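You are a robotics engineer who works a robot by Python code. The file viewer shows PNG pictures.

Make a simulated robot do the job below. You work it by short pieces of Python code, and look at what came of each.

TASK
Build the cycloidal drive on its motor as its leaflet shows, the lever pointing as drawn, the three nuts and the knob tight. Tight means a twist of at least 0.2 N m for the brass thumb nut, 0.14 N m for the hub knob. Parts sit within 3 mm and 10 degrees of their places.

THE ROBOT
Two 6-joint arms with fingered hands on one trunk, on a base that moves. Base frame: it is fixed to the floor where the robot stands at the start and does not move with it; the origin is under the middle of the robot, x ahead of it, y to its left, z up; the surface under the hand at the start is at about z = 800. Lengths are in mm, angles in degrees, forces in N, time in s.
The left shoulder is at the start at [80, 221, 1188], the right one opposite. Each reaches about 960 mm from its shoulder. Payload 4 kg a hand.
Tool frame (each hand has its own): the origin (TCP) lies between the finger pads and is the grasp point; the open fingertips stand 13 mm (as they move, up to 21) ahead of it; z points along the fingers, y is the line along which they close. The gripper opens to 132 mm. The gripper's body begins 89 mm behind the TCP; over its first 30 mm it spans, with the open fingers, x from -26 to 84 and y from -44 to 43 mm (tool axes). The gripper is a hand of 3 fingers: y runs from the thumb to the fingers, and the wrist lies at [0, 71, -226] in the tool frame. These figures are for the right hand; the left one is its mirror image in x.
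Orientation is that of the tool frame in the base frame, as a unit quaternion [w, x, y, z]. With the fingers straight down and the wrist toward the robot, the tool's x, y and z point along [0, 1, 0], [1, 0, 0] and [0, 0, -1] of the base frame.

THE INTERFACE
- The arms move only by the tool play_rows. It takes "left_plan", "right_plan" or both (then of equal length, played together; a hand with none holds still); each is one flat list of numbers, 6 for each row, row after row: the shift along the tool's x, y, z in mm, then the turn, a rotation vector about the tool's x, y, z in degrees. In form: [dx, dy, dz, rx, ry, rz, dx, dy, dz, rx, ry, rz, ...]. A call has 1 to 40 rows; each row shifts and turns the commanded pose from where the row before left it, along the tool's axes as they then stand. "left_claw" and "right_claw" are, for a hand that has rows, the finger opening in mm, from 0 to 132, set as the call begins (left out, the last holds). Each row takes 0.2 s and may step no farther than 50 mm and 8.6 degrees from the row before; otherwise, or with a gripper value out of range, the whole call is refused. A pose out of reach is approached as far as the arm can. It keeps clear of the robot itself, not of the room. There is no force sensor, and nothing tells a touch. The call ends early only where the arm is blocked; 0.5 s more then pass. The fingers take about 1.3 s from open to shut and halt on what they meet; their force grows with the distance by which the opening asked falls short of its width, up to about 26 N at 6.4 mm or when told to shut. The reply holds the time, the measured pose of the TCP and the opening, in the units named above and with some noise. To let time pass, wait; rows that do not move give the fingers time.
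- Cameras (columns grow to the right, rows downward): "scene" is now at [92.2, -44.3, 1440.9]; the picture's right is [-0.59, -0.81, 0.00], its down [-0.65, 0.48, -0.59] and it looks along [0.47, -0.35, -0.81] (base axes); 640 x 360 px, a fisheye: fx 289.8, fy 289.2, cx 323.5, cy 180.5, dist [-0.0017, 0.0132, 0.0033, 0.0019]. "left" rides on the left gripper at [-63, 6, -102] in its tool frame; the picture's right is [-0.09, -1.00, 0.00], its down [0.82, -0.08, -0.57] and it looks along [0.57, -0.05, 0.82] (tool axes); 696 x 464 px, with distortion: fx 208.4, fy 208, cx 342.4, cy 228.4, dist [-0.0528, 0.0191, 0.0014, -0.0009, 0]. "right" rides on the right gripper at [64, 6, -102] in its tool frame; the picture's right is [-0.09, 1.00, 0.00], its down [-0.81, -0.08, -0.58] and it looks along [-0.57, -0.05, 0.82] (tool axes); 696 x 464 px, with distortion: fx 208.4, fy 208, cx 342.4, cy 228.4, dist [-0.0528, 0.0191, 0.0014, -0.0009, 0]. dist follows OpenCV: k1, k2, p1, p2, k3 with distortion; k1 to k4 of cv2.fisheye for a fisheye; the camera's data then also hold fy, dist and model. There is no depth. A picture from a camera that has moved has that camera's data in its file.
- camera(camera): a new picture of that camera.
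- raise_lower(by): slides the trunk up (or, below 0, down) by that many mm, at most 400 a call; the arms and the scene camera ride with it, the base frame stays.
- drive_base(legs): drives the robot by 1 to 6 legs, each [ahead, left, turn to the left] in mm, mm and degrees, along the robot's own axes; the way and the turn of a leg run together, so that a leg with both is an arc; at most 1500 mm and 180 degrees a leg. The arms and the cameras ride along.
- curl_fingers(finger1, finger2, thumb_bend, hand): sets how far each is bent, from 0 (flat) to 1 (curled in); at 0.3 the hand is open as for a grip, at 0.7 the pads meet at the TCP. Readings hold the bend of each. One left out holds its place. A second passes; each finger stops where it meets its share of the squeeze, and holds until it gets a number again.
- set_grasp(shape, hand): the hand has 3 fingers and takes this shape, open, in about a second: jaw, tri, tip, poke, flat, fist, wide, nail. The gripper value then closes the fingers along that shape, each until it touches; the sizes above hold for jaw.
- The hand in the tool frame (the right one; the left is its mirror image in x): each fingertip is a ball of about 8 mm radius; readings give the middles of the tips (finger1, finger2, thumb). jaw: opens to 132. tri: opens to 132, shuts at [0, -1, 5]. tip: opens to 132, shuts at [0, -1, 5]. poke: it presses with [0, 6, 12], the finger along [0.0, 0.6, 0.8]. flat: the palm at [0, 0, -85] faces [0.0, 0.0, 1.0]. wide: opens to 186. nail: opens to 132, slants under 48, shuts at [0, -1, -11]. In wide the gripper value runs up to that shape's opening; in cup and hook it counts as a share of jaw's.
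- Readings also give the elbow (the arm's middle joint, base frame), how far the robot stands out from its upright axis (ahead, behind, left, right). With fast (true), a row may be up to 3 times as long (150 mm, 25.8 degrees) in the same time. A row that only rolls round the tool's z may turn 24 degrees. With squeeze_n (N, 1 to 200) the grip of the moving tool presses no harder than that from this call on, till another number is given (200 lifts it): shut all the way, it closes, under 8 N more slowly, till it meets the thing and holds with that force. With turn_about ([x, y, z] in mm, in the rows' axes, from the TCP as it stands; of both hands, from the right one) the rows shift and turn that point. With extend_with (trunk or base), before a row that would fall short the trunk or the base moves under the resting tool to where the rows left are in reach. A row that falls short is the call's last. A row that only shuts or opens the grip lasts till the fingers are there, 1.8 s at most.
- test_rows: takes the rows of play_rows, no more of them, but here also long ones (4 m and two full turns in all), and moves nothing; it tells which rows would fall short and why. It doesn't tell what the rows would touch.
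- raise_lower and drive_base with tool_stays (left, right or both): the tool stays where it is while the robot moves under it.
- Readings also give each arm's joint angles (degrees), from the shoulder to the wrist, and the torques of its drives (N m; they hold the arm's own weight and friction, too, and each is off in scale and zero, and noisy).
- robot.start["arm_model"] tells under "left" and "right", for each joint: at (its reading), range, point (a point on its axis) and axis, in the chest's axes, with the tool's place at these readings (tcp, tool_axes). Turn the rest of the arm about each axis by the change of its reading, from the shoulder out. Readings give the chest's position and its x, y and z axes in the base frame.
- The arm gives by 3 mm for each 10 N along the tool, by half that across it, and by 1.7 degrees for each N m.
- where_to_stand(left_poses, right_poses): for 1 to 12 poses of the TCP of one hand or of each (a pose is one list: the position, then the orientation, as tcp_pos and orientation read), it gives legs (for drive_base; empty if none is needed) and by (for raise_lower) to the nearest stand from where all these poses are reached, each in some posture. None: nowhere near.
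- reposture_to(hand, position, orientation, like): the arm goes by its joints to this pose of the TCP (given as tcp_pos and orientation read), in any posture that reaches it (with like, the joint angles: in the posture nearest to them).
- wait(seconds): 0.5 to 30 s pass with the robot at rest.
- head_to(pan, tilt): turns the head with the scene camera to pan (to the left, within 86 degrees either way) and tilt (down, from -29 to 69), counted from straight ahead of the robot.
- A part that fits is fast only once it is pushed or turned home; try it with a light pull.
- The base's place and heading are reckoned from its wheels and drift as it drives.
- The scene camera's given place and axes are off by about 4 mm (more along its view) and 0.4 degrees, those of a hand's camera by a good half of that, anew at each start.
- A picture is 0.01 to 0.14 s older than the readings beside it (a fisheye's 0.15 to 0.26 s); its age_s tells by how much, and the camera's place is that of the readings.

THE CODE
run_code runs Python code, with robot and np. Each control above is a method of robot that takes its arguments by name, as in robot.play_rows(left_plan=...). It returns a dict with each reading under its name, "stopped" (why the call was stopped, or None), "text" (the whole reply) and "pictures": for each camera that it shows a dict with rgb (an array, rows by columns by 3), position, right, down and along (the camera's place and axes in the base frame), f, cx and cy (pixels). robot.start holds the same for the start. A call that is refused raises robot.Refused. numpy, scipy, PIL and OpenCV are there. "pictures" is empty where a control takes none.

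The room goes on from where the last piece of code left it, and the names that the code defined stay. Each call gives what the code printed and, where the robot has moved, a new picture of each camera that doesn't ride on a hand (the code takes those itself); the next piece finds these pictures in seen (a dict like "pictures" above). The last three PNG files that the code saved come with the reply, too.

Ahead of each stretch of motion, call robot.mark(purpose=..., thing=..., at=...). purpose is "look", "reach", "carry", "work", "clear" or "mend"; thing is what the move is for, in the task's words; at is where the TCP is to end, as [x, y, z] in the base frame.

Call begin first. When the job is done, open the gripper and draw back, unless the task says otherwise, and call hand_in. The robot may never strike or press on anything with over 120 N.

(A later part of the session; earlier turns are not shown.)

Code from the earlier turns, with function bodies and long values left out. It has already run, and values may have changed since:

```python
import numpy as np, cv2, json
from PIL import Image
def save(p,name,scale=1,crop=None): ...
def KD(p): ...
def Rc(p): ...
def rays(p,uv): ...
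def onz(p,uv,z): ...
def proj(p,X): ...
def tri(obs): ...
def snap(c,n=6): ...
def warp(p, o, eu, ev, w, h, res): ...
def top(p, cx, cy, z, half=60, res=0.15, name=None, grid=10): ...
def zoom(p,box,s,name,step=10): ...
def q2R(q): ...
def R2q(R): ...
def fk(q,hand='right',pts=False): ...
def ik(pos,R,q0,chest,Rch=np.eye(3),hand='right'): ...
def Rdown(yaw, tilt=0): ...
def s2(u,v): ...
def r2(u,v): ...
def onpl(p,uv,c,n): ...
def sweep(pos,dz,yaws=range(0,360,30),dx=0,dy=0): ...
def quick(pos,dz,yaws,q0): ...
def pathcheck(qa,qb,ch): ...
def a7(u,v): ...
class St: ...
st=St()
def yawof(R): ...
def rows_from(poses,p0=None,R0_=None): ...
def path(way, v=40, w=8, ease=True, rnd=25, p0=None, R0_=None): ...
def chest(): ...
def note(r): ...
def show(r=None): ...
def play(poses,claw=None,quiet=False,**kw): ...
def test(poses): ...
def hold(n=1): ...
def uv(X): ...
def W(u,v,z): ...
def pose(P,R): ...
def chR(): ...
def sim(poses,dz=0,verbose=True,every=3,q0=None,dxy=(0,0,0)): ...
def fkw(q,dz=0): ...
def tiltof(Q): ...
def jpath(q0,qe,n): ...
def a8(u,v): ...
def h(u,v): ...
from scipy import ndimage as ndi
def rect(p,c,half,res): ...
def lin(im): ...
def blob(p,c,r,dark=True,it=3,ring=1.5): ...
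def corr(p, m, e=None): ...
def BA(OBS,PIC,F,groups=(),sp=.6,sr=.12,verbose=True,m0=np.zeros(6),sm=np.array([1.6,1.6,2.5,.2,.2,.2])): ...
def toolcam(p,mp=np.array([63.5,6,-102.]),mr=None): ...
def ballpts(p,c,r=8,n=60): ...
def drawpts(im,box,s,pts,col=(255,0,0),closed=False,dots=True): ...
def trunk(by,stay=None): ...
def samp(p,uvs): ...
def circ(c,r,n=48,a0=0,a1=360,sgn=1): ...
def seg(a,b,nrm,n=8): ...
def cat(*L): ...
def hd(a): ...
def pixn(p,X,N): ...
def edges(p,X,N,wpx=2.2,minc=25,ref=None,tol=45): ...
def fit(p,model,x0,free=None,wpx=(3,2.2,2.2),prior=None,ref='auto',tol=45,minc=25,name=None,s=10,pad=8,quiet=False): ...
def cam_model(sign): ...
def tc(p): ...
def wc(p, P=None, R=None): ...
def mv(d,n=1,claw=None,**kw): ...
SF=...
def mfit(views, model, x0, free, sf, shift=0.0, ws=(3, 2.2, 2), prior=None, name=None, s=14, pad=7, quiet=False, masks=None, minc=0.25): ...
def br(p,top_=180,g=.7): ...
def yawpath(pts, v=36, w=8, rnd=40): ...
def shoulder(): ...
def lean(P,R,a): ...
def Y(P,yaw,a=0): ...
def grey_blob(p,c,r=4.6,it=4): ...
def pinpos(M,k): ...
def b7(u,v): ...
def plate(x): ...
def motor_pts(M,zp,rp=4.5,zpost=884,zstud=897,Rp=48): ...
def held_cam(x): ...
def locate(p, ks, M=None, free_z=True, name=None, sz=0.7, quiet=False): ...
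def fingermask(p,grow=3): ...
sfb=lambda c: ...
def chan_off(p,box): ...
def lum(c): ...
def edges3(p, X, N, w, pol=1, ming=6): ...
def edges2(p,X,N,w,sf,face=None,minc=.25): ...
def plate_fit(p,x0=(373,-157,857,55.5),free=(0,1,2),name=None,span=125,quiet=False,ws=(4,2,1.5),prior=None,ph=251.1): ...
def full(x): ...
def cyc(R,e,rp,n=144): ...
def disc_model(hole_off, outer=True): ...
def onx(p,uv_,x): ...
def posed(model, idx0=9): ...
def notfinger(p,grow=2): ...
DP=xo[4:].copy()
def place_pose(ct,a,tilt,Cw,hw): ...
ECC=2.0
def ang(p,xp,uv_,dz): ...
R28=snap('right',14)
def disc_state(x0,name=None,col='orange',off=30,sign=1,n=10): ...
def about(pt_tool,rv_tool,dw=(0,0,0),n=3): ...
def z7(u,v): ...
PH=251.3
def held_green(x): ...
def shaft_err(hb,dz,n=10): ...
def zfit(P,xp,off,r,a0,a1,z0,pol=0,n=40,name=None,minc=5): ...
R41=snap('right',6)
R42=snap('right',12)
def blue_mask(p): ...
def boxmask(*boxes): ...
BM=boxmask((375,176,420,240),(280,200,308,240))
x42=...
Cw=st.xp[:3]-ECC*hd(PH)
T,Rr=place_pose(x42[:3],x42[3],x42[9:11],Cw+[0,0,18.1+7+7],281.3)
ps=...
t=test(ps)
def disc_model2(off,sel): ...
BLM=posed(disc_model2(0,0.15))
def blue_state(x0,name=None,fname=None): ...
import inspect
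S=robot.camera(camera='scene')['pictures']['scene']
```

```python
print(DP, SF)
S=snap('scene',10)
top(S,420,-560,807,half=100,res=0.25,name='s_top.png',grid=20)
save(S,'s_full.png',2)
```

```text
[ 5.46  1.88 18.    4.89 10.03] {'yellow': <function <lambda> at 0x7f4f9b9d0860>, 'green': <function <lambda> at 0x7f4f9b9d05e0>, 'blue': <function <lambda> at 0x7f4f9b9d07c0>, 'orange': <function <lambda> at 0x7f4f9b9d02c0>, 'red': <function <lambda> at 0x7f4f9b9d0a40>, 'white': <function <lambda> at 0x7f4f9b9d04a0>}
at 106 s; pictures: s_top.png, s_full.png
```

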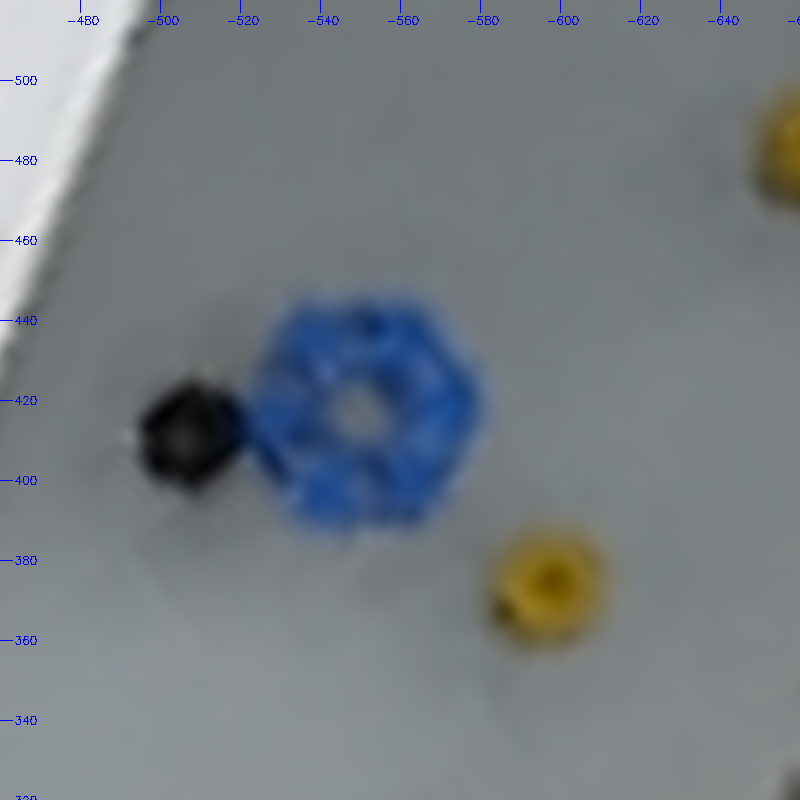

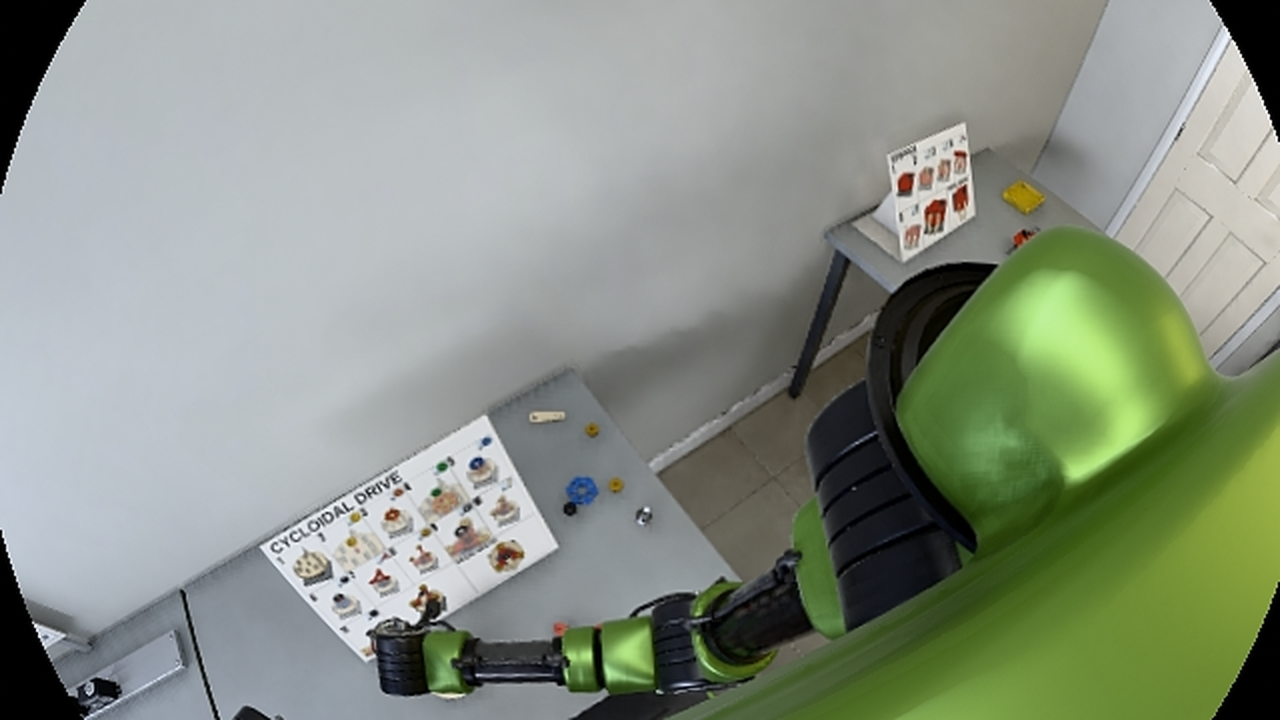

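```python
import linecache
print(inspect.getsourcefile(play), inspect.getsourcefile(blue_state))
ks=[k for k in linecache.cache if not k.startswith('/usr') and not 'site-packages' in k]
print(ks)
for i,l in enumerate(st.log):
    print(i,l['t'],np.round(l['right_tcp_pos']),round(yawof(q2R(l['right_orientation']))),l['right_width'])
```

```text
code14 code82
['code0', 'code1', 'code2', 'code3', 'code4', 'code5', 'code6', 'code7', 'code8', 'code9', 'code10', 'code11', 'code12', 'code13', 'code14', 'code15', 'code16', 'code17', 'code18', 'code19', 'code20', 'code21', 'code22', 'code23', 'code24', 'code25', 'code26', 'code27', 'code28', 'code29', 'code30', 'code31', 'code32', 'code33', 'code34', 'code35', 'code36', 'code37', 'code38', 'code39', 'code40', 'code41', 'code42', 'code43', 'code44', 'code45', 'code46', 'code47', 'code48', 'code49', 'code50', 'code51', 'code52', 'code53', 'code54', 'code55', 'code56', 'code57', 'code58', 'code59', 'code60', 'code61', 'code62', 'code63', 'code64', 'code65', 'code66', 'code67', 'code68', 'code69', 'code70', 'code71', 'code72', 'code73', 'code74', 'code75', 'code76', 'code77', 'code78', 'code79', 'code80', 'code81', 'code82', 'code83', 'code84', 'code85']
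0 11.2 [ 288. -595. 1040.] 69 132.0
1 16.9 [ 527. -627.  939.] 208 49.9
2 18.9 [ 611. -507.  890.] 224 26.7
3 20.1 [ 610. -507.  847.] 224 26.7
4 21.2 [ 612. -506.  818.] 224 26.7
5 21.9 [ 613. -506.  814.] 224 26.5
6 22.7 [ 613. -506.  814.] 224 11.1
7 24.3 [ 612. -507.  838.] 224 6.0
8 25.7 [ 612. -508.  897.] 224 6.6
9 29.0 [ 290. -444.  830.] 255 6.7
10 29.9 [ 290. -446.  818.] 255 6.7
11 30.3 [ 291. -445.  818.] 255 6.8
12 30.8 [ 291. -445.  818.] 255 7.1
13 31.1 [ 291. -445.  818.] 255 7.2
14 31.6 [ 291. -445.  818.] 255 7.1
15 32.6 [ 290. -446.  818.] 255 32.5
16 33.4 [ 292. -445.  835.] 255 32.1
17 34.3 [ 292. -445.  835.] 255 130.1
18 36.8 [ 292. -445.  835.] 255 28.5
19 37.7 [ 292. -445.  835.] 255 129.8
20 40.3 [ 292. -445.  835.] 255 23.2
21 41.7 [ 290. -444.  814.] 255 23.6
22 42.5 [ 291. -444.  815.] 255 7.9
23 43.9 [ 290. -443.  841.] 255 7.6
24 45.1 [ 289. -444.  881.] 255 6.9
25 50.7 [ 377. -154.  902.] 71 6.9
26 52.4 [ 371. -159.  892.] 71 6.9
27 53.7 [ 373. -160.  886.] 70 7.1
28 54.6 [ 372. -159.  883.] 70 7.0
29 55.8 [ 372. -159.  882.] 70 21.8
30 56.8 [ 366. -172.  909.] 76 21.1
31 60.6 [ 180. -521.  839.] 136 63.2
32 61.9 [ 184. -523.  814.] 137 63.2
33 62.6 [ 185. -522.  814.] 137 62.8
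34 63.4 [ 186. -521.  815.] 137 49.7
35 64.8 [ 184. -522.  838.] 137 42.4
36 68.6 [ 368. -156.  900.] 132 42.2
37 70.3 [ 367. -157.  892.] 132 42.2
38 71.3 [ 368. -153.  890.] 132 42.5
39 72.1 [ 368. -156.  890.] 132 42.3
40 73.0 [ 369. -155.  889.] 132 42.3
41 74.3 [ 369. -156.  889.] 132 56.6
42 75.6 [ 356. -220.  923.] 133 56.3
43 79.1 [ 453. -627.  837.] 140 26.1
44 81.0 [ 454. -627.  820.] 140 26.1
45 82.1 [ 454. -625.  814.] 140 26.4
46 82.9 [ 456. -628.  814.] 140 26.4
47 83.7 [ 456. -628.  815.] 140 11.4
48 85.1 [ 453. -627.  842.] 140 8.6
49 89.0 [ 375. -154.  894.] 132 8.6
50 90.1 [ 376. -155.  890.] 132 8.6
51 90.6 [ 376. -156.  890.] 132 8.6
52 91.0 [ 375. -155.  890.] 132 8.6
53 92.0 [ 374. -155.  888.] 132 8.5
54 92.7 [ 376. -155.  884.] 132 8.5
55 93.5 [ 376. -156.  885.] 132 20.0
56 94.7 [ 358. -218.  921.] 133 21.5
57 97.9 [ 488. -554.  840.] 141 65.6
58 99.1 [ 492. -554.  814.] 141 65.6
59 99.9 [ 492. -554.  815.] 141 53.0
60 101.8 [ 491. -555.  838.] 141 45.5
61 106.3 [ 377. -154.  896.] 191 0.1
at 106 s; pictures: none, as the robot has not moved
```

```python
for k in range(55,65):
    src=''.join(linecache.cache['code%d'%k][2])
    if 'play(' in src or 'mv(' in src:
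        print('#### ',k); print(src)
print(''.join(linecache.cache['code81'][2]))
for i in (33,34,35,36,58,59,60,61): print(i,st.log[i]['right_fingertips'],st.log[i].get('right_bend'))
print(st.log[-1].keys())
Image.fromarray(np.hstack([zoom(br(p,160),(260,120,430,270),4,None) for p in (R41,R42)])).save('a.png')
zoom(br(R28,200),(250,100,440,270),6,'b.png')
```

```text
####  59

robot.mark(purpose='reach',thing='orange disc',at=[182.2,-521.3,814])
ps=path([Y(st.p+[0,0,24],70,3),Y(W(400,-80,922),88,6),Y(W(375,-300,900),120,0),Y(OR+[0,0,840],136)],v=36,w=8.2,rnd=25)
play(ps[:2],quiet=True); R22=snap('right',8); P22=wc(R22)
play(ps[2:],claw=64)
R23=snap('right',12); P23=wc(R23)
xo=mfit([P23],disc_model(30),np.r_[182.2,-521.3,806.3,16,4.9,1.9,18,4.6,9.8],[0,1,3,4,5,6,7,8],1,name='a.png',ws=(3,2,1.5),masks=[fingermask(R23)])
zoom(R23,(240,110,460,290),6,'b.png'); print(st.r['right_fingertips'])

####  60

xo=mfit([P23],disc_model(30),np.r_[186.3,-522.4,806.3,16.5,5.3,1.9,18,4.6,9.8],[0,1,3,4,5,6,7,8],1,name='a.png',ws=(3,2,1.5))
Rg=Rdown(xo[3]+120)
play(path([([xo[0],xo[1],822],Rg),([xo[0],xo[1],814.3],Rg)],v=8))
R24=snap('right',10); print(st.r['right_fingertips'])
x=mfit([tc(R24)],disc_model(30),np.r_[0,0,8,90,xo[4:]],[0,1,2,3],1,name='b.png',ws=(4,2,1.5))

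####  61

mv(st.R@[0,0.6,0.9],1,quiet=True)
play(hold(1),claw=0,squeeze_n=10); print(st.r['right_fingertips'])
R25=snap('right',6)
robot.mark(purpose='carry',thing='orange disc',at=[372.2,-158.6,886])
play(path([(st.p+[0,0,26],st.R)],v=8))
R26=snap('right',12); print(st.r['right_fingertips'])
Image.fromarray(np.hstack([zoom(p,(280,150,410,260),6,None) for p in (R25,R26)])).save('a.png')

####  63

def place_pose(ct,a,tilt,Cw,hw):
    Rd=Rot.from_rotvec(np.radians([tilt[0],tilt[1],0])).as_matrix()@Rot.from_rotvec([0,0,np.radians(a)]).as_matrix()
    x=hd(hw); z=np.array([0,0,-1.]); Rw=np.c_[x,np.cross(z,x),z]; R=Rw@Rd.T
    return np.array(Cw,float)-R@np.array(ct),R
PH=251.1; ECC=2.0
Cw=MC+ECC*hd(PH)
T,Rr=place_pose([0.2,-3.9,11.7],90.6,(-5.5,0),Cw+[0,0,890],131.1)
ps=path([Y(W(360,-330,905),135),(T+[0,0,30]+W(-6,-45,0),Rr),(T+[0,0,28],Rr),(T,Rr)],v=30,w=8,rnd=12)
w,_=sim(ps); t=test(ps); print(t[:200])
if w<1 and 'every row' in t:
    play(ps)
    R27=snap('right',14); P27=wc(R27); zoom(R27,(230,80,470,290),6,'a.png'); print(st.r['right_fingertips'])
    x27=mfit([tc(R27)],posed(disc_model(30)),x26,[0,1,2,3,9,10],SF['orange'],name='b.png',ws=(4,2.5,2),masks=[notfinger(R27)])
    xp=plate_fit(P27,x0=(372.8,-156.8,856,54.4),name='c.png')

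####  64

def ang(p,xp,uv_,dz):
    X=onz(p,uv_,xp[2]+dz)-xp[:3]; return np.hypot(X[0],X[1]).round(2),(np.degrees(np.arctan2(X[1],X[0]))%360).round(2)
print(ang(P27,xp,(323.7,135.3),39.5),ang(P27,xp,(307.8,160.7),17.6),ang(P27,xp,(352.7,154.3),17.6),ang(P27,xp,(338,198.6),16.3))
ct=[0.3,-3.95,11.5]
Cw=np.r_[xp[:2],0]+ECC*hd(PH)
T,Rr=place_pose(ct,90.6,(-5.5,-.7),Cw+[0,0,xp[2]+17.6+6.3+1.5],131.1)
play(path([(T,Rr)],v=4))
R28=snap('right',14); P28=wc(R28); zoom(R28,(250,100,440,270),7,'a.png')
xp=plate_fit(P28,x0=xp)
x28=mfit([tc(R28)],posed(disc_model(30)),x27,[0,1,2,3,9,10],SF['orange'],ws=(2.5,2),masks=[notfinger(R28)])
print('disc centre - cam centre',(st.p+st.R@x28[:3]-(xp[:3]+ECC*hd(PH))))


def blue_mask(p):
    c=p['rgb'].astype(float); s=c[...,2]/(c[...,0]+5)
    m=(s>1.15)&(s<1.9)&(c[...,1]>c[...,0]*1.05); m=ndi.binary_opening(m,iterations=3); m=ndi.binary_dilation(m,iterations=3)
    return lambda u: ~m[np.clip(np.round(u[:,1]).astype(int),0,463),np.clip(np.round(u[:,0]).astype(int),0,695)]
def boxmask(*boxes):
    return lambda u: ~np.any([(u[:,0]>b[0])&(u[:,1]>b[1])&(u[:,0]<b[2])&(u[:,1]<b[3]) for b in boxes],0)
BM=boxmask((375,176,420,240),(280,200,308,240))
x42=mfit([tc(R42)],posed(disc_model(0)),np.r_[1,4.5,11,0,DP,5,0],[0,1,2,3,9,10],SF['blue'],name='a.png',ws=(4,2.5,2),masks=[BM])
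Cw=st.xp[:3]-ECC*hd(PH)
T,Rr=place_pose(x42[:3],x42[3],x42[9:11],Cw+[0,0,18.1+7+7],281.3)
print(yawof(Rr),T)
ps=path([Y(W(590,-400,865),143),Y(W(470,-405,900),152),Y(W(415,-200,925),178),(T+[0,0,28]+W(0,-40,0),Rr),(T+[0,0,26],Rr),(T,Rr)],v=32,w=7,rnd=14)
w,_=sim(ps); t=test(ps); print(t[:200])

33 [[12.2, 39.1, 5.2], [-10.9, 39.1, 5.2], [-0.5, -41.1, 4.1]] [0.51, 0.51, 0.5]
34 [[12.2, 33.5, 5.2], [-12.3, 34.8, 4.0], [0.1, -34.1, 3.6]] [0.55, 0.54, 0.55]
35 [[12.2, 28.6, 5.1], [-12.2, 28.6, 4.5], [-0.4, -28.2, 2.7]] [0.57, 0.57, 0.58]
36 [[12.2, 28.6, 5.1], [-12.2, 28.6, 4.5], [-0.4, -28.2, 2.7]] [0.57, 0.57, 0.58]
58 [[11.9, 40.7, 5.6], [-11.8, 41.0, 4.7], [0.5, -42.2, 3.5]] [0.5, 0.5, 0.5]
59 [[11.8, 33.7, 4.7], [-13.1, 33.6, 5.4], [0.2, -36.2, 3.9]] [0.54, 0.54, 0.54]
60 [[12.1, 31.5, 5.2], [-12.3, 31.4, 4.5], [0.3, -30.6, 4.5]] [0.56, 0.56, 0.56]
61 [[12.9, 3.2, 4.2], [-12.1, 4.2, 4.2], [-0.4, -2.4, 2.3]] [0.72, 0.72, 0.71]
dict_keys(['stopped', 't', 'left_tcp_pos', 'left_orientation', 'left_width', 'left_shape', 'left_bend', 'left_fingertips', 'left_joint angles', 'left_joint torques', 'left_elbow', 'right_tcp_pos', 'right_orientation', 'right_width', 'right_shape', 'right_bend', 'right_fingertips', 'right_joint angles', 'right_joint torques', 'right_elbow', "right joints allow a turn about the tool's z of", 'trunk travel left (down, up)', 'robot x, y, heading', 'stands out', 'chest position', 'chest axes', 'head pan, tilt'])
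at 106 s; pictures: a.png, b.png
```

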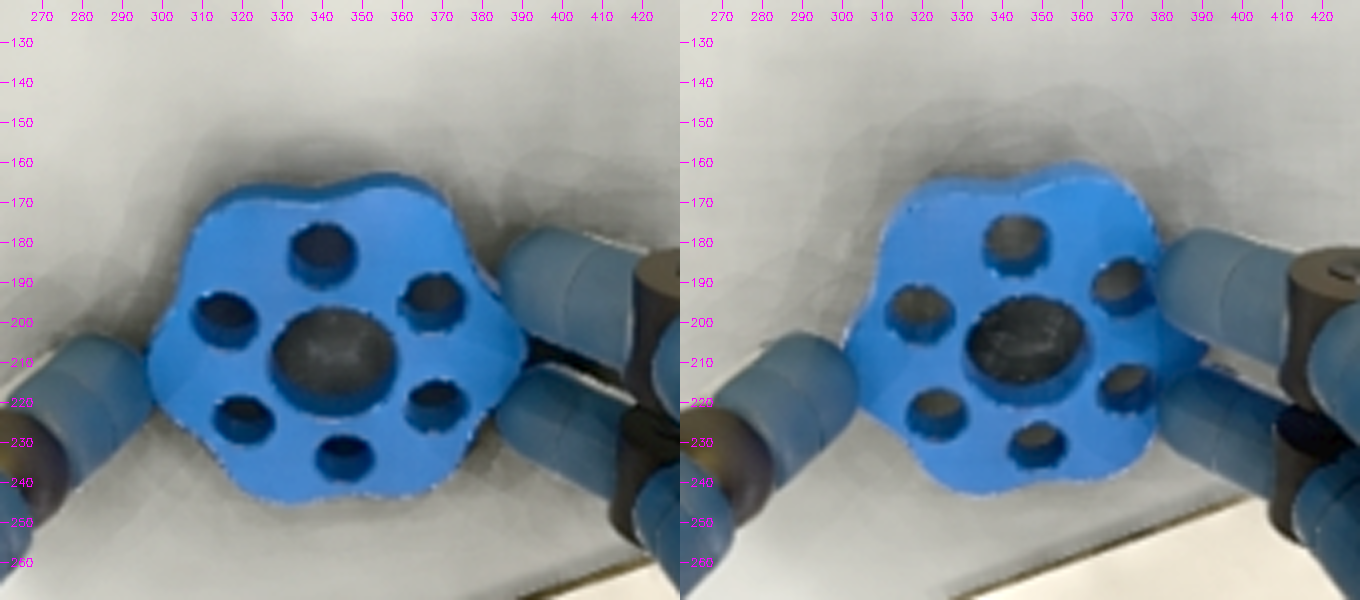

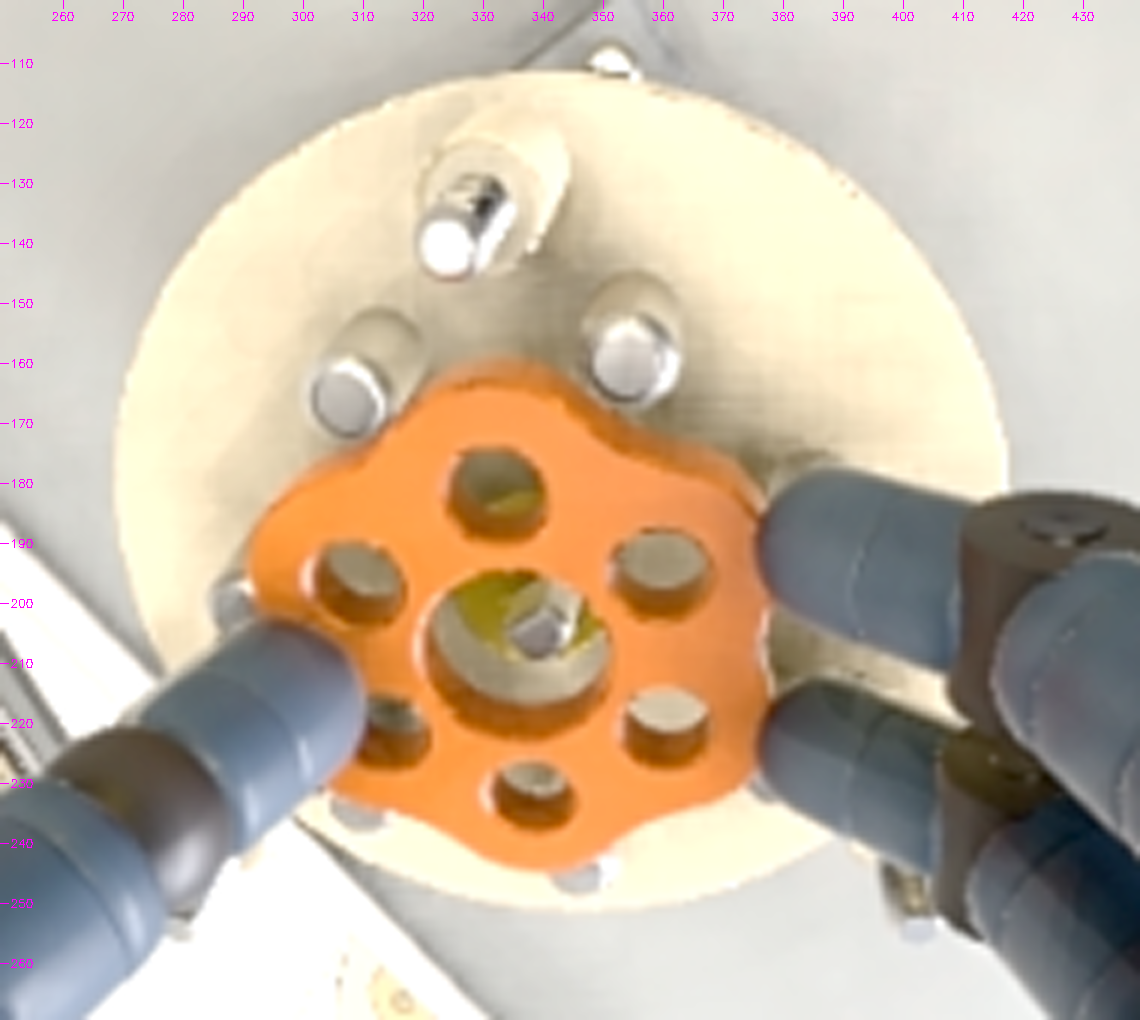

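```python
S=snap('scene',20)
def outer(x):
    X,N=posed(disc_model(0))(x); return X[:144],N[:144]
for a0 in (5.5,):
    x=mfit([S],outer,np.r_[416,-549,804,a0,DP,0,0],[0,1,3],SF['blue'],ws=(2,1.5,1.2),name='a.png',s=30)
    x2=mfit([S],outer,x,[0,1,3,4],SF['blue'],ws=(1.5,1.2))
BD=np.array([413,-557,0.])
for psi in (5.5,65.5,125.5):
    ps=path([Y(st.p+[0,0,28],188,2),Y(W(415,-200,925),(2*188+psi)/3),Y(W(480,-390,900),(188+4*psi)/5),Y(BD+[0,0,850],psi),Y(BD+[0,0,813],psi)],v=40,w=8.4,rnd=30)
    print(psi,len(ps)); w,_=sim(ps,every=5); print(test(ps)[:300])
print(robot.start['arm_model']['right'])
```

```text
fit [ 417.74 -551.19  804.      5.23    5.46    1.88   18.      4.89   10.03    0.      0.  ] sd [0.13 0.12 0.64] n [144] med 0.07
fit [ 417.98 -551.47  804.      5.21    4.89    1.88   18.      4.89   10.03    0.      0.  ] sd [0.12 0.12 0.61 0.09] n [144] med 0.06
5.5 25
0 [407. -29. 914.] 189 [ -59.    5.   85.  -23.  -58. -141.] err 0.0 jump 5
5 [ 412. -136.  925.] 150 [ -55.   -4.   96.  -38.  -77. -109.] err 0.0 jump 5
10 [ 429. -241.  920.] 109 [-43.  -6.  98. -40. -96. -86.] err 0.0 jump 4
15 [ 460. -333.  908.] 68 [ -25.   -2.   92.  -36. -108.  -66.] err 0.0 jump 4
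20 [ 516. -395.  879.] 27 [ -10.   10.   73.  -24. -115.  -39.] err 0.6 jump 8
24 [ 565. -402.  813.] 6 [ -5.  29.  32. -12. -99. -16.] err 0.0 jump 10
every row is in reach
right fingertips at the last pose, as now bent (base frame): [[415.0, -545.0, 808.0], [418.0, -569.0, 808.0], [410.0, -558.0, 810.0]]
65.5 18
0 [407. -29. 914.] 189 [ -59.    5.   85.  -23.  -58. -141.] err 0.0 jump 5
5 [ 415. -185.  925.] 151 [ -50.   -9.  102.  -36.  -74. -114.] err 0.0 jump 4
10 [ 457. -323.  909.] 110 [-29. -10. 100. -40. -84. -97.] err 0.0 jump 5
15 [ 550. -400.  859.] 70 [-12.   9.  71. -38. -91. -72.] err 0.0 jump 11
17 [ 565. -402.  813.] 66 [-11.  16.  53. -38. -84. -63.] err 0.0 jump 6
every row is in reach
right fingertips at the last pose, as now bent (base frame): [[403.0, -550.0, 809.0], [426.0, -559.0, 809.0], [412.0, -560.0, 811.0]]
125.5 15
0 [407. -29. 914.] 189 [ -59.    5.   85.  -23.  -58. -141.] err 0.0 jump 5
5 [ 419. -208.  923.] 166 [ -44.  -13.  105.  -28.  -62. -133.] err 0.0 jump 5
10 [ 484. -384.  897.] 138 [ -13.  -13.  101.  -27.  -57. -135.] err 0.0 jump 6
14 [ 565. -402.  813.] 126 [  -9.    3.   69.  -37.  -49. -115.] err 0.0 jump 5
every row is in reach
right fingertips at the last pose, as now bent (base frame): [[401.0, -562.0, 808.0], [420.0, -547.0, 808.0], [414.0, -560.0, 810.0]]
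{'at': [28.04, 79.77, 0.0, 127.26, 19.55, 115.07, -13.6], 'range': [[-107.0, 107.0], [-66.0, 124.0], [0.0, 0.0], [2.0, 147.0], [-164.0, 164.0], [-115.0, 115.0], [-172.0, 172.0]], 'point': [[77.9, -220.1, 104.0], [78.1, -220.1, 0.4], [175.8, -272.2, -19.4], [409.8, -396.8, -28.2], [395.5, -389.2, 86.5], [301.9, -339.4, 293.5], [256.9, -339.5, 239.8]], 'axis': [[0.0016, -0.0006, -1.0], [-0.4701, -0.8826, -0.0002], [0.0, 0.0, 0.0], [-0.4701, -0.8826, -0.0002], [-0.4026, 0.2142, 0.89], [-0.1803, -0.9717, 0.1523], [-0.6423, -0.001, -0.7665]], 'slides': [False, False, False, False, False, False, False], 'tcp': [231.3, -339.7, 67.8], 'tool_axes': [[0.0001, 1.0, -0.0014], [1.0, -0.0001, 0.0006], [0.0006, -0.0014, -1.0]]}
at 106 s; pictures: scene, a.png
```

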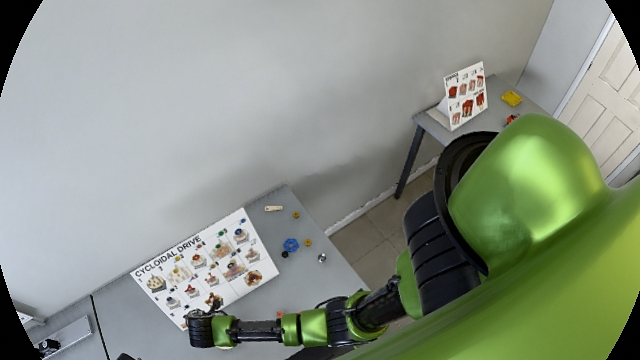

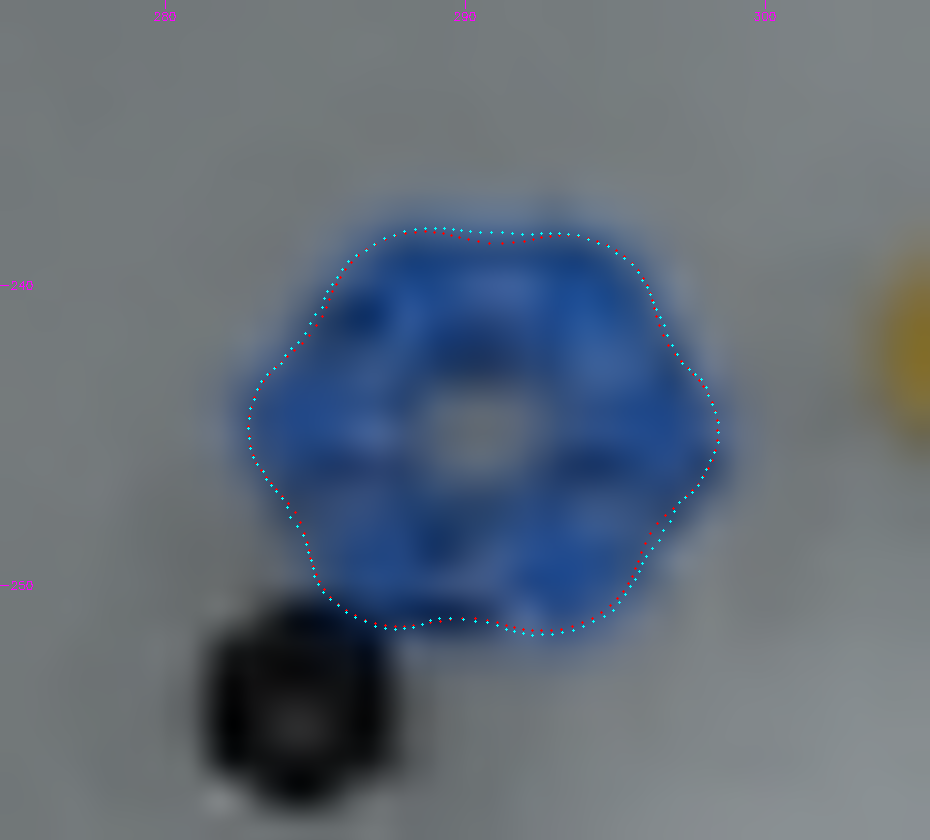

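```python
BD=np.array([414.5,-558.5,0.]); psi=5.2
robot.mark(purpose='mend',thing='blue disc',at=[414.5,-558.5,814])
ps=path([Y(st.p+[0,0,28],188,2),Y(W(415,-200,925),130),Y(W(470,-390,895),55),Y(W(545,-410,852),14),Y(BD+[0,0,838],psi)],v=42,w=8.4,rnd=30)
w,_=sim(ps,every=4); t=test(ps+[Y(BD+[0,0,812],psi)]); print(t[:200])
if w<1 and 'every row' in t:
    play(ps[:3],quiet=True); play(ps[3:],claw=64)
    R44=snap('right',12); P44=wc(R44)
    xb=mfit([P44],disc_model(0),np.r_[BD[:2],806.3,5.2,DP],[0,1,3],SF['blue'],ws=(5,3,2))
    xb2=mfit([P44],posed(disc_model(0)),np.r_[xb,0,0],[0,1,2,3,9,10],SF['blue'],name='a.png',ws=(2.5,2))
    save(R44,'b.png',2)
```

```text
0 [407. -29. 914.] 189 [ -59.    5.   85.  -23.  -58. -141.] err 0.0 jump 5
4 [ 411. -118.  926.] 158 [ -56.   -3.   95.  -36.  -73. -114.] err 0.0 jump 6
8 [ 419. -213.  923.] 125 [-48.  -7.  99. -40. -89. -96.] err 0.0 jump 4
12 [ 443. -296.  910.] 92 [-34.  -6.  97. -39. -99. -79.] err 0.0 jump 4
16 [ 468. -378.  896.] 59 [ -17.   -2.   90.  -35. -107.  -64.] err 0.0 jump 4
20 [ 523. -404.  864.] 26 [  -8.   12.   68.  -24. -112.  -38.] err 0.0 jump 7
23 [ 567. -403.  838.] 5 [  -5.   25.   43.  -12. -107.  -18.] err 0.0 jump 7
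every row is in reach
right fingertips at the last pose, as now bent (base frame): [[416.0, -546.0, 807.0], [419.0, -570.0, 807.0], [411.0, -559.0, 809.0]]
t 112.2 stop None tcp [ 413.1 -560.3  837.8] d [-1.4 -1.8 -0.2] drot [-0.09  0.24  0.15] yaw 5.4 w 64.1 q [-5.2, 24.2, 0.0, 44.8, -12.2, -107.3, -17.5] tau [0.2, 15.69, 0.4, 4.79, -0.06, -0.53, 0.01] chest [-4.9, -208.4, 1547.9]
fit [ 416.52 -556.13  806.3     5.08    5.46    1.88   18.      4.89   10.03] sd [0.02 0.02 0.09] n [258] med 0.16
fit [ 416.5  -556.17  806.14    5.15    5.46    1.88   18.      4.89   10.03   -0.34   -0.49] sd [0.02 0.05 0.12 0.1  0.19 0.2 ] n [258] med 0.15
at 112 s; pictures: scene, a.png, b.png
```

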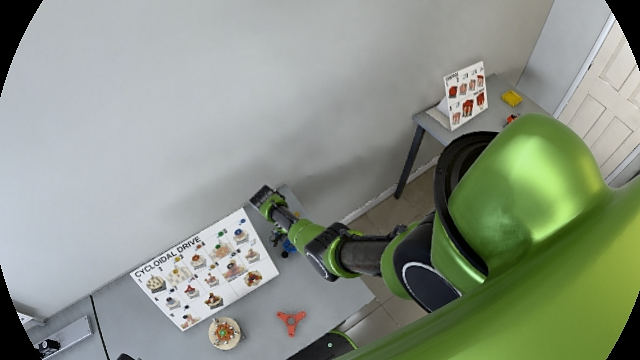

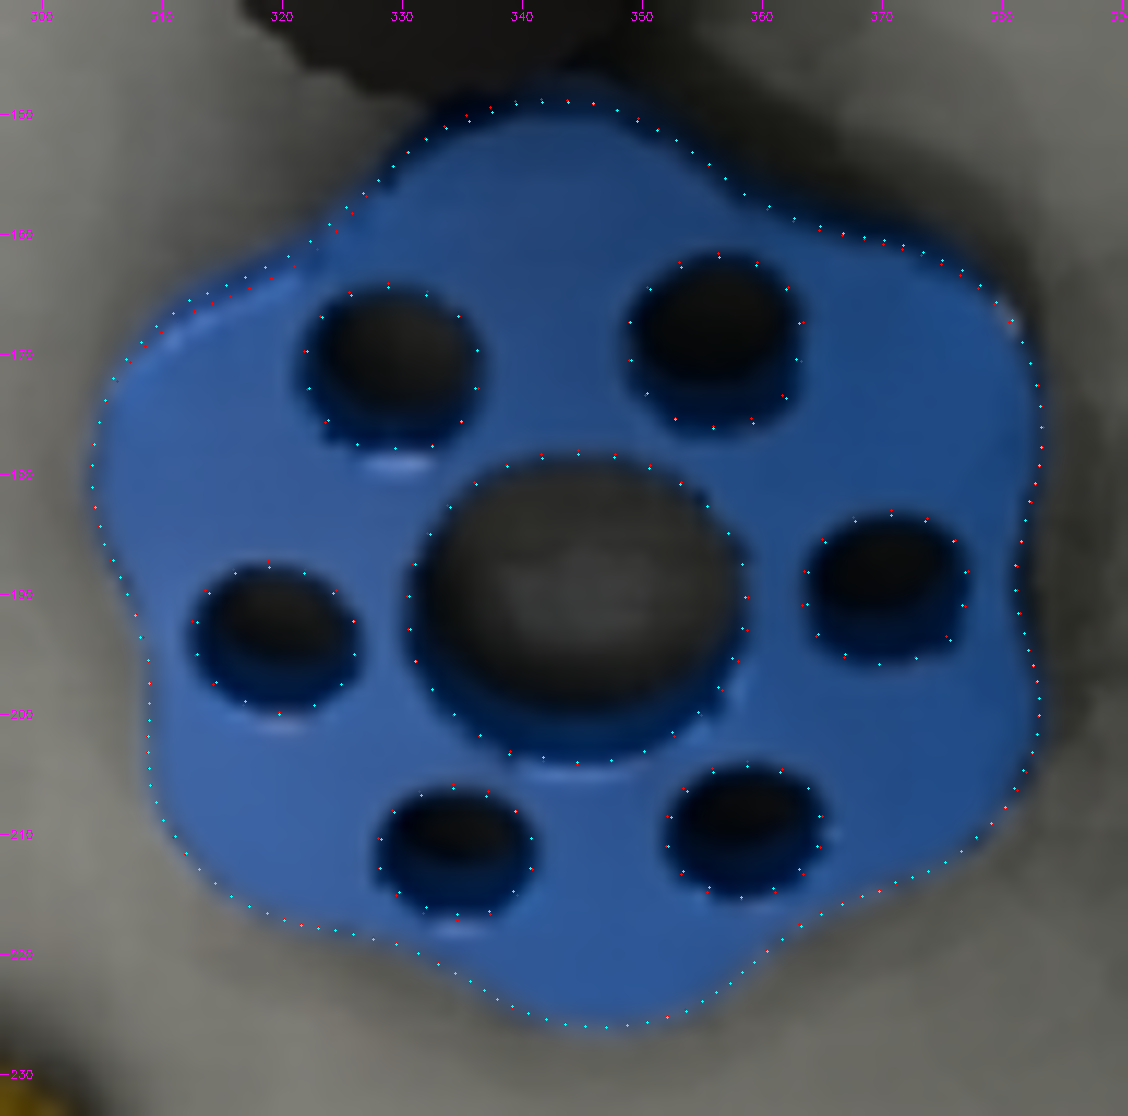

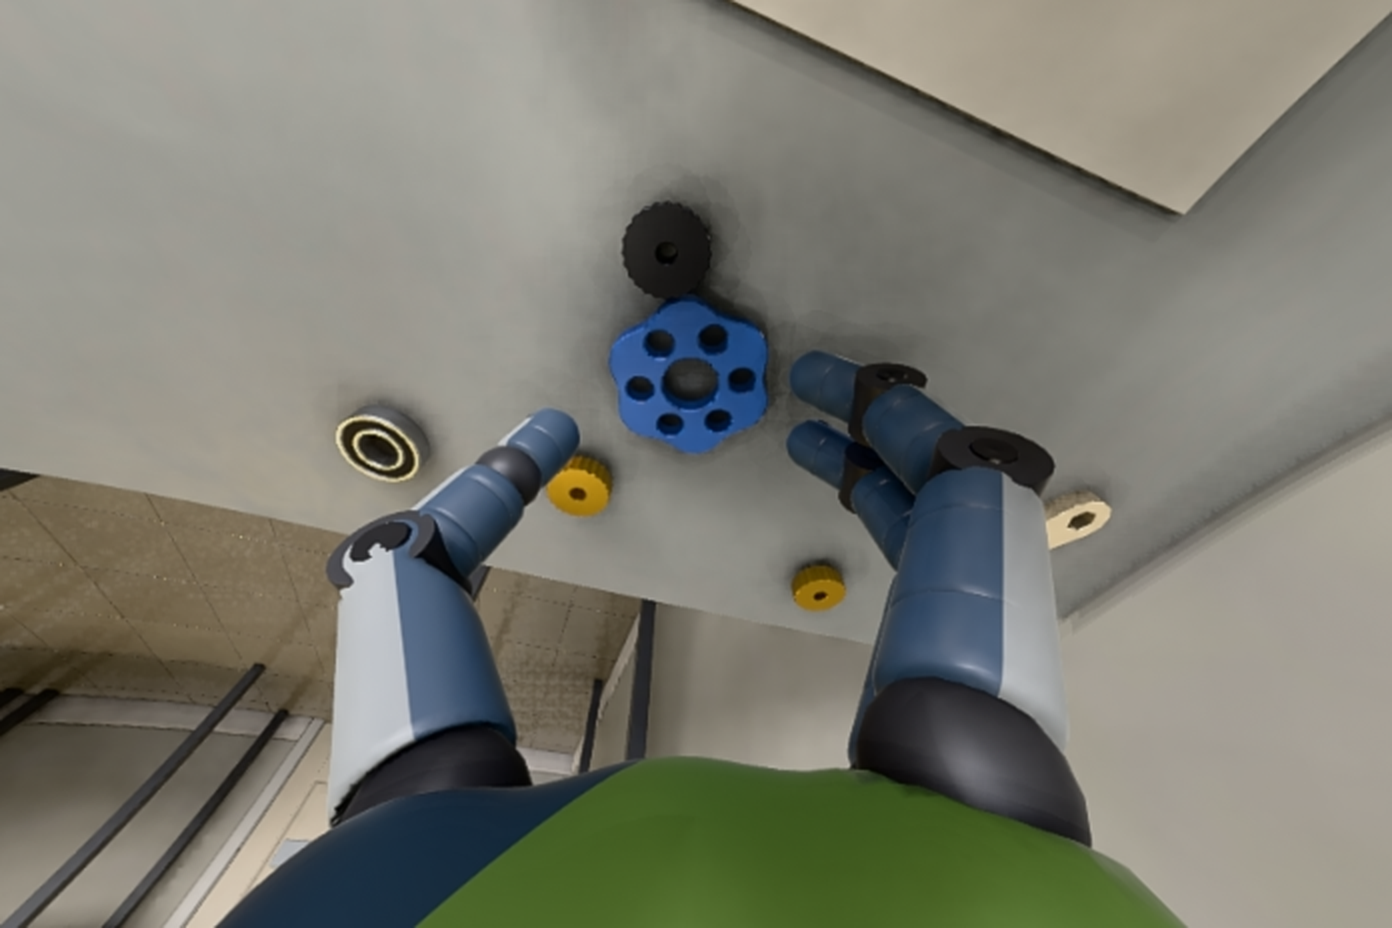

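```python
Rg=Rdown(5.1); Pg=np.array([416.5,-556.15,0])+0.3*Rg[:,1]
play(path([([Pg[0],Pg[1],822],Rg),([Pg[0],Pg[1],814.3],Rg)],v=8))
R45=snap('right',8); x=mfit([tc(R45)],disc_model(0),np.r_[0,0,8,90,DP],[0,1,2,3],SF['blue'],ws=(4,2.5,2))
if abs(x[0]-.2)>.9 or abs(x[1])>1.5: mv(st.R@[x[0]-.2,x[1],0],1,quiet=True)
play(hold(1),claw=0,squeeze_n=10); print(st.r['right_fingertips'])
R46=snap('right',6)
robot.mark(purpose='carry',thing='blue disc',at=[374,-155.6,890])
play(path([(st.p+[0,0,24],st.R)],v=8))
R47=snap('right',12); print(st.r['right_fingertips'])
Image.fromarray(np.hstack([zoom(br(p,160),(280,150,410,260),6,None) for p in (R46,R47)])).save('a.png')
```

```text
t 113.7 stop None tcp [ 417.5 -556.1  813.5] d [ 0.7  0.  -0.8] drot [-0.08 -0.08 -0.07] yaw 5.0 w 63.5 q [-5.5, 29.3, 0.0, 31.7, -11.3, -99.3, -15.5] tau [1.78, 13.93, 0.33, 3.36, -0.35, -0.37, 0.23] chest [-4.8, -207.8, 1547.8]
fit [-0.41 -2.35  8.48 89.89  5.46  1.88 18.    4.89 10.03] sd [0.04 0.02 0.07 0.08] n [254] med 0.16
t 116.0 stop None tcp [ 414.7 -557.7  813.9] d [ 0.2 -0.8 -0.4] drot [-0.08  0.08 -0.16] yaw 4.9 w 48.2 q [-5.4, 28.6, 0.0, 33.0, -11.4, -100.1, -15.5] tau [0.59, 14.82, 0.52, 3.1, -0.08, -0.55, 0.0] chest [-5.6, -208.6, 1549.2]
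[[11.9, 33.3, 5.2], [-12.5, 32.5, 5.0], [0.5, -31.4, 4.2]]
t 117.3 stop None tcp [ 413.3 -556.3  836.8] d [-1.2  0.6 -1.5] drot [-0.09  0.24 -0.16] yaw 4.9 w 41.3 q [-5.4, 24.2, 0.0, 44.7, -11.8, -107.3, -17.0] tau [0.57, 15.78, 0.43, 4.49, -0.13, -0.56, 0.03] chest [-5.5, -208.8, 1549.2]
[[11.7, 29.6, 5.2], [-12.1, 30.0, 4.7], [0.3, -26.6, 4.0]]
at 117 s; pictures: scene, a.png
```

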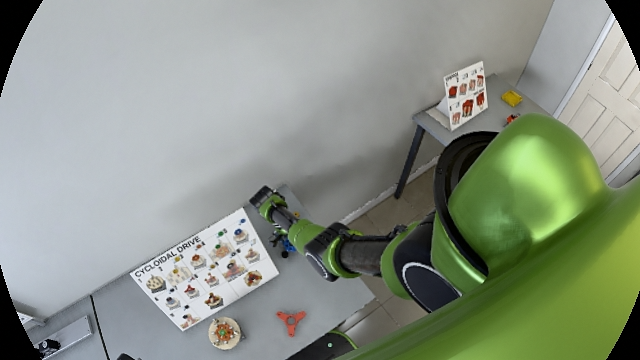

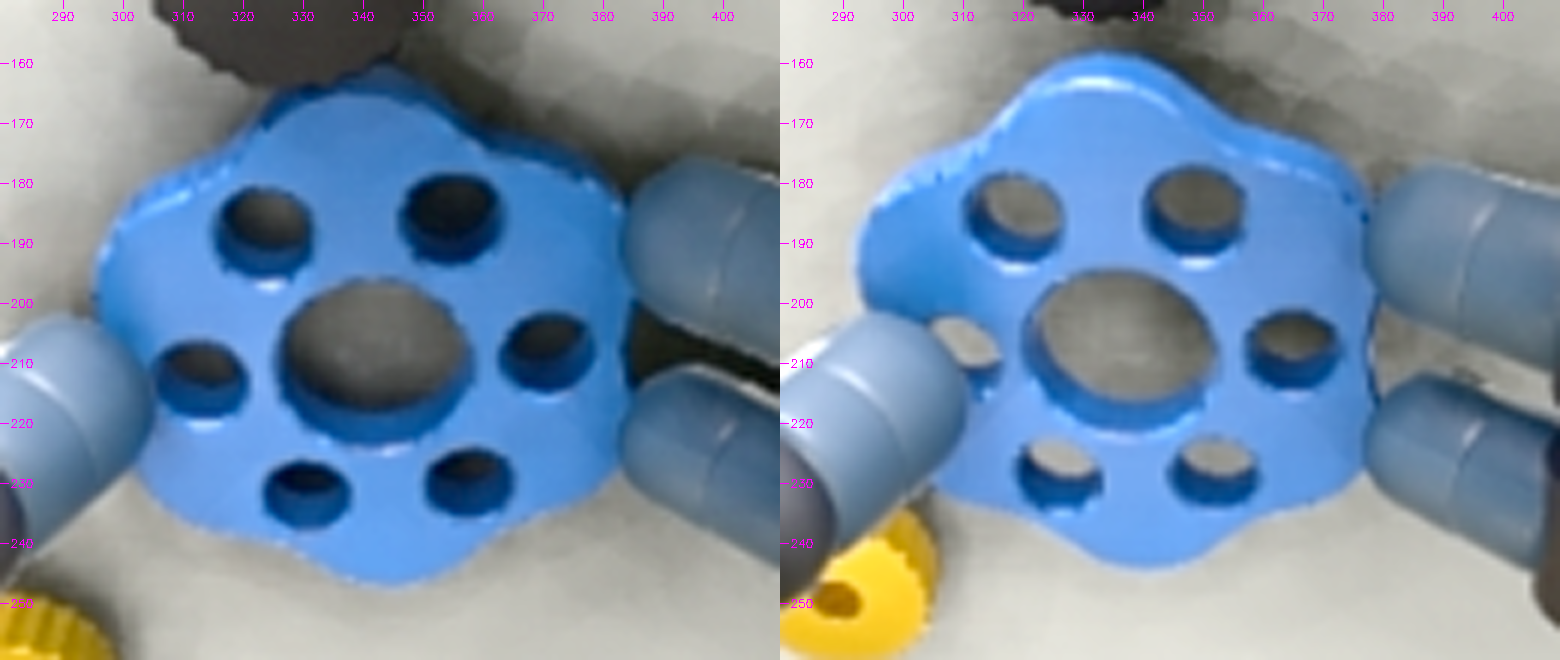

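```python
BLM=posed(disc_model(0)); BM=boxmask((260,198,316,245),(372,175,420,245))
x47=mfit([tc(R47)],BLM,np.r_[0.3,-4,11.5,90,DP,-5.5,0],[0,1,2,3,9,10],SF['blue'],name='a.png',ws=(4,2.5,2),masks=[BM])
Cw=st.xp[:3]-ECC*hd(PH)
T,Rr=place_pose(x47[:3],x47[3],x47[9:11],Cw+[0,0,18.1+7+18],101.3)
print(yawof(Rr),T,Rr.round(3))
ps=path([Y(W(535,-410,858),16),Y(W(465,-385,895),50),Y(W(415,-200,925),85),(T+[0,0,14]+W(0,-40,0),Rr),(T+[0,0,12],Rr),(T,Rr)],v=30,w=7,rnd=14)
w,_=sim(ps); t=test(ps); print(t[:200])
```

```text
fit [ 1.07 -3.49 11.13 90.07  5.46  1.88 18.    4.89 10.03 -8.16 -0.21] sd [0.09 0.03 0.17 0.12 0.23 0.2 ] n [155] med 0.22
101.38724628153032 [ 374.23 -150.46  909.31] [[-0.98 -0.2   0.02]
 [-0.2   0.97 -0.14]
 [ 0.   -0.14 -0.99]]
0 [ 557. -404.  844.] 8 [  -6.   21.   50.  -14. -109.  -21.] err 0.0 jump 5
3 [ 509. -401.  872.] 28 [ -10.    9.   73.  -25. -113.  -40.] err 0.0 jump 6
6 [ 468. -385.  893.] 48 [ -16.   -1.   88.  -32. -111.  -56.] err 0.0 jump 5
9 [ 445. -310.  907.] 64 [ -30.   -2.   92.  -33. -113.  -59.] err 0.0 jump 5
12 [ 422. -228.  920.] 80 [ -44.   -0.   92.  -35. -113.  -62.] err 0.0 jump 4
15 [ 410. -144.  924.] 92 [ -56.    8.   82.  -38. -114.  -62.] err 0.0 jump 5
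18 [402. -58. 923.] 101 [ -64.   20.   64.  -41. -111.  -61.] err 0.0 jump 7
20 [402. -27. 909.] 101 [ -66.   27.   51.  -39. -107.  -55.] err 0.0 jump 4
every row is in reach
right fingertips at the last pose, as now bent (base frame): [[357.0, -124.0, 898.0], [380.0, -120.0, 898.0], [380.0, -177.0, 907.0]]
at 117 s; pictures: scene, a.png
```

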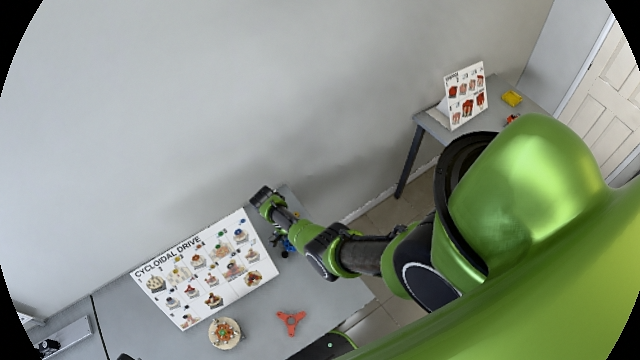

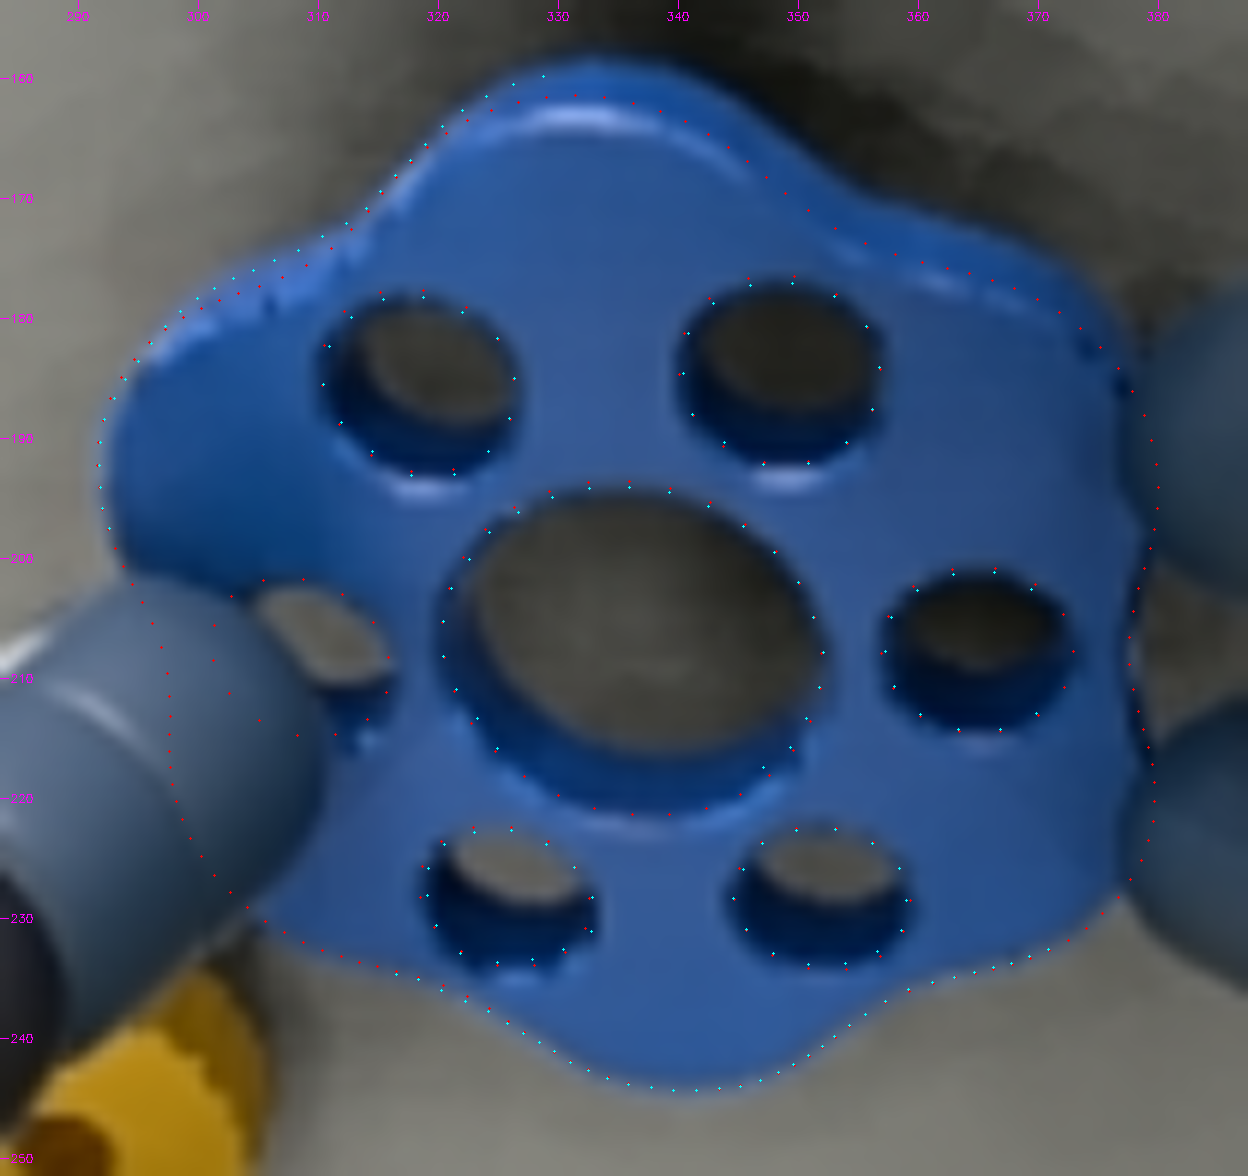

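```python
T,Rr=place_pose(x47[:3],x47[3],(-3.2,-0.2),Cw+[0,0,18.1+7+14],101.3)
ps=path([Y(W(535,-410,858),16),Y(W(465,-385,895),50),Y(W(415,-200,925),85),(T+[0,0,19]+W(0,-40,0),Rr),(T+[0,0,18],Rr),(T,Rr)],v=32,w=7,rnd=12)
w,_=sim(ps,verbose=False); t=test(ps); print(w,t[:200],T)
if w<1 and 'every row' in t:
    play(ps)
    print(st.r['right_fingertips'])
    x,xp,d=blue_state(x47,None,'b.png'); zoom(br(st.last,220,.8),(250,100,480,290),6,'a.png')
```

```text
7.699479849817242e-10 every row is in reach
right fingertips at the last pose, as now bent (base frame): [[357.0, -125.0, 897.0], [380.0, -120.0, 897.0], [380.0, -178.0, 901.0]] [ 374.42 -151.37  905.71]
t 121.9 stop None tcp [ 375.8 -151.   903.9] d [ 1.4  0.4 -1.8] drot [-0.14  0.21 -0.24] yaw 101.1 w 40.5 q [-64.1, 23.6, 0.0, 56.9, -35.5, -105.7, -57.2] tau [0.74, 15.49, 0.41, 5.61, -0.35, -0.29, -0.01] chest [-4.7, -207.6, 1547.9]
[[11.8, 28.8, 5.3], [-11.8, 29.1, 5.2], [0.3, -26.6, 4.0]]
plate [ 372.52 -157.33  855.48] in hand [ 0.64 -3.38 11.76 89.83 -7.42 -0.22] offset [ 1.39 -0.02 38.68]
at 122 s; pictures: scene, b.png, a.png
```

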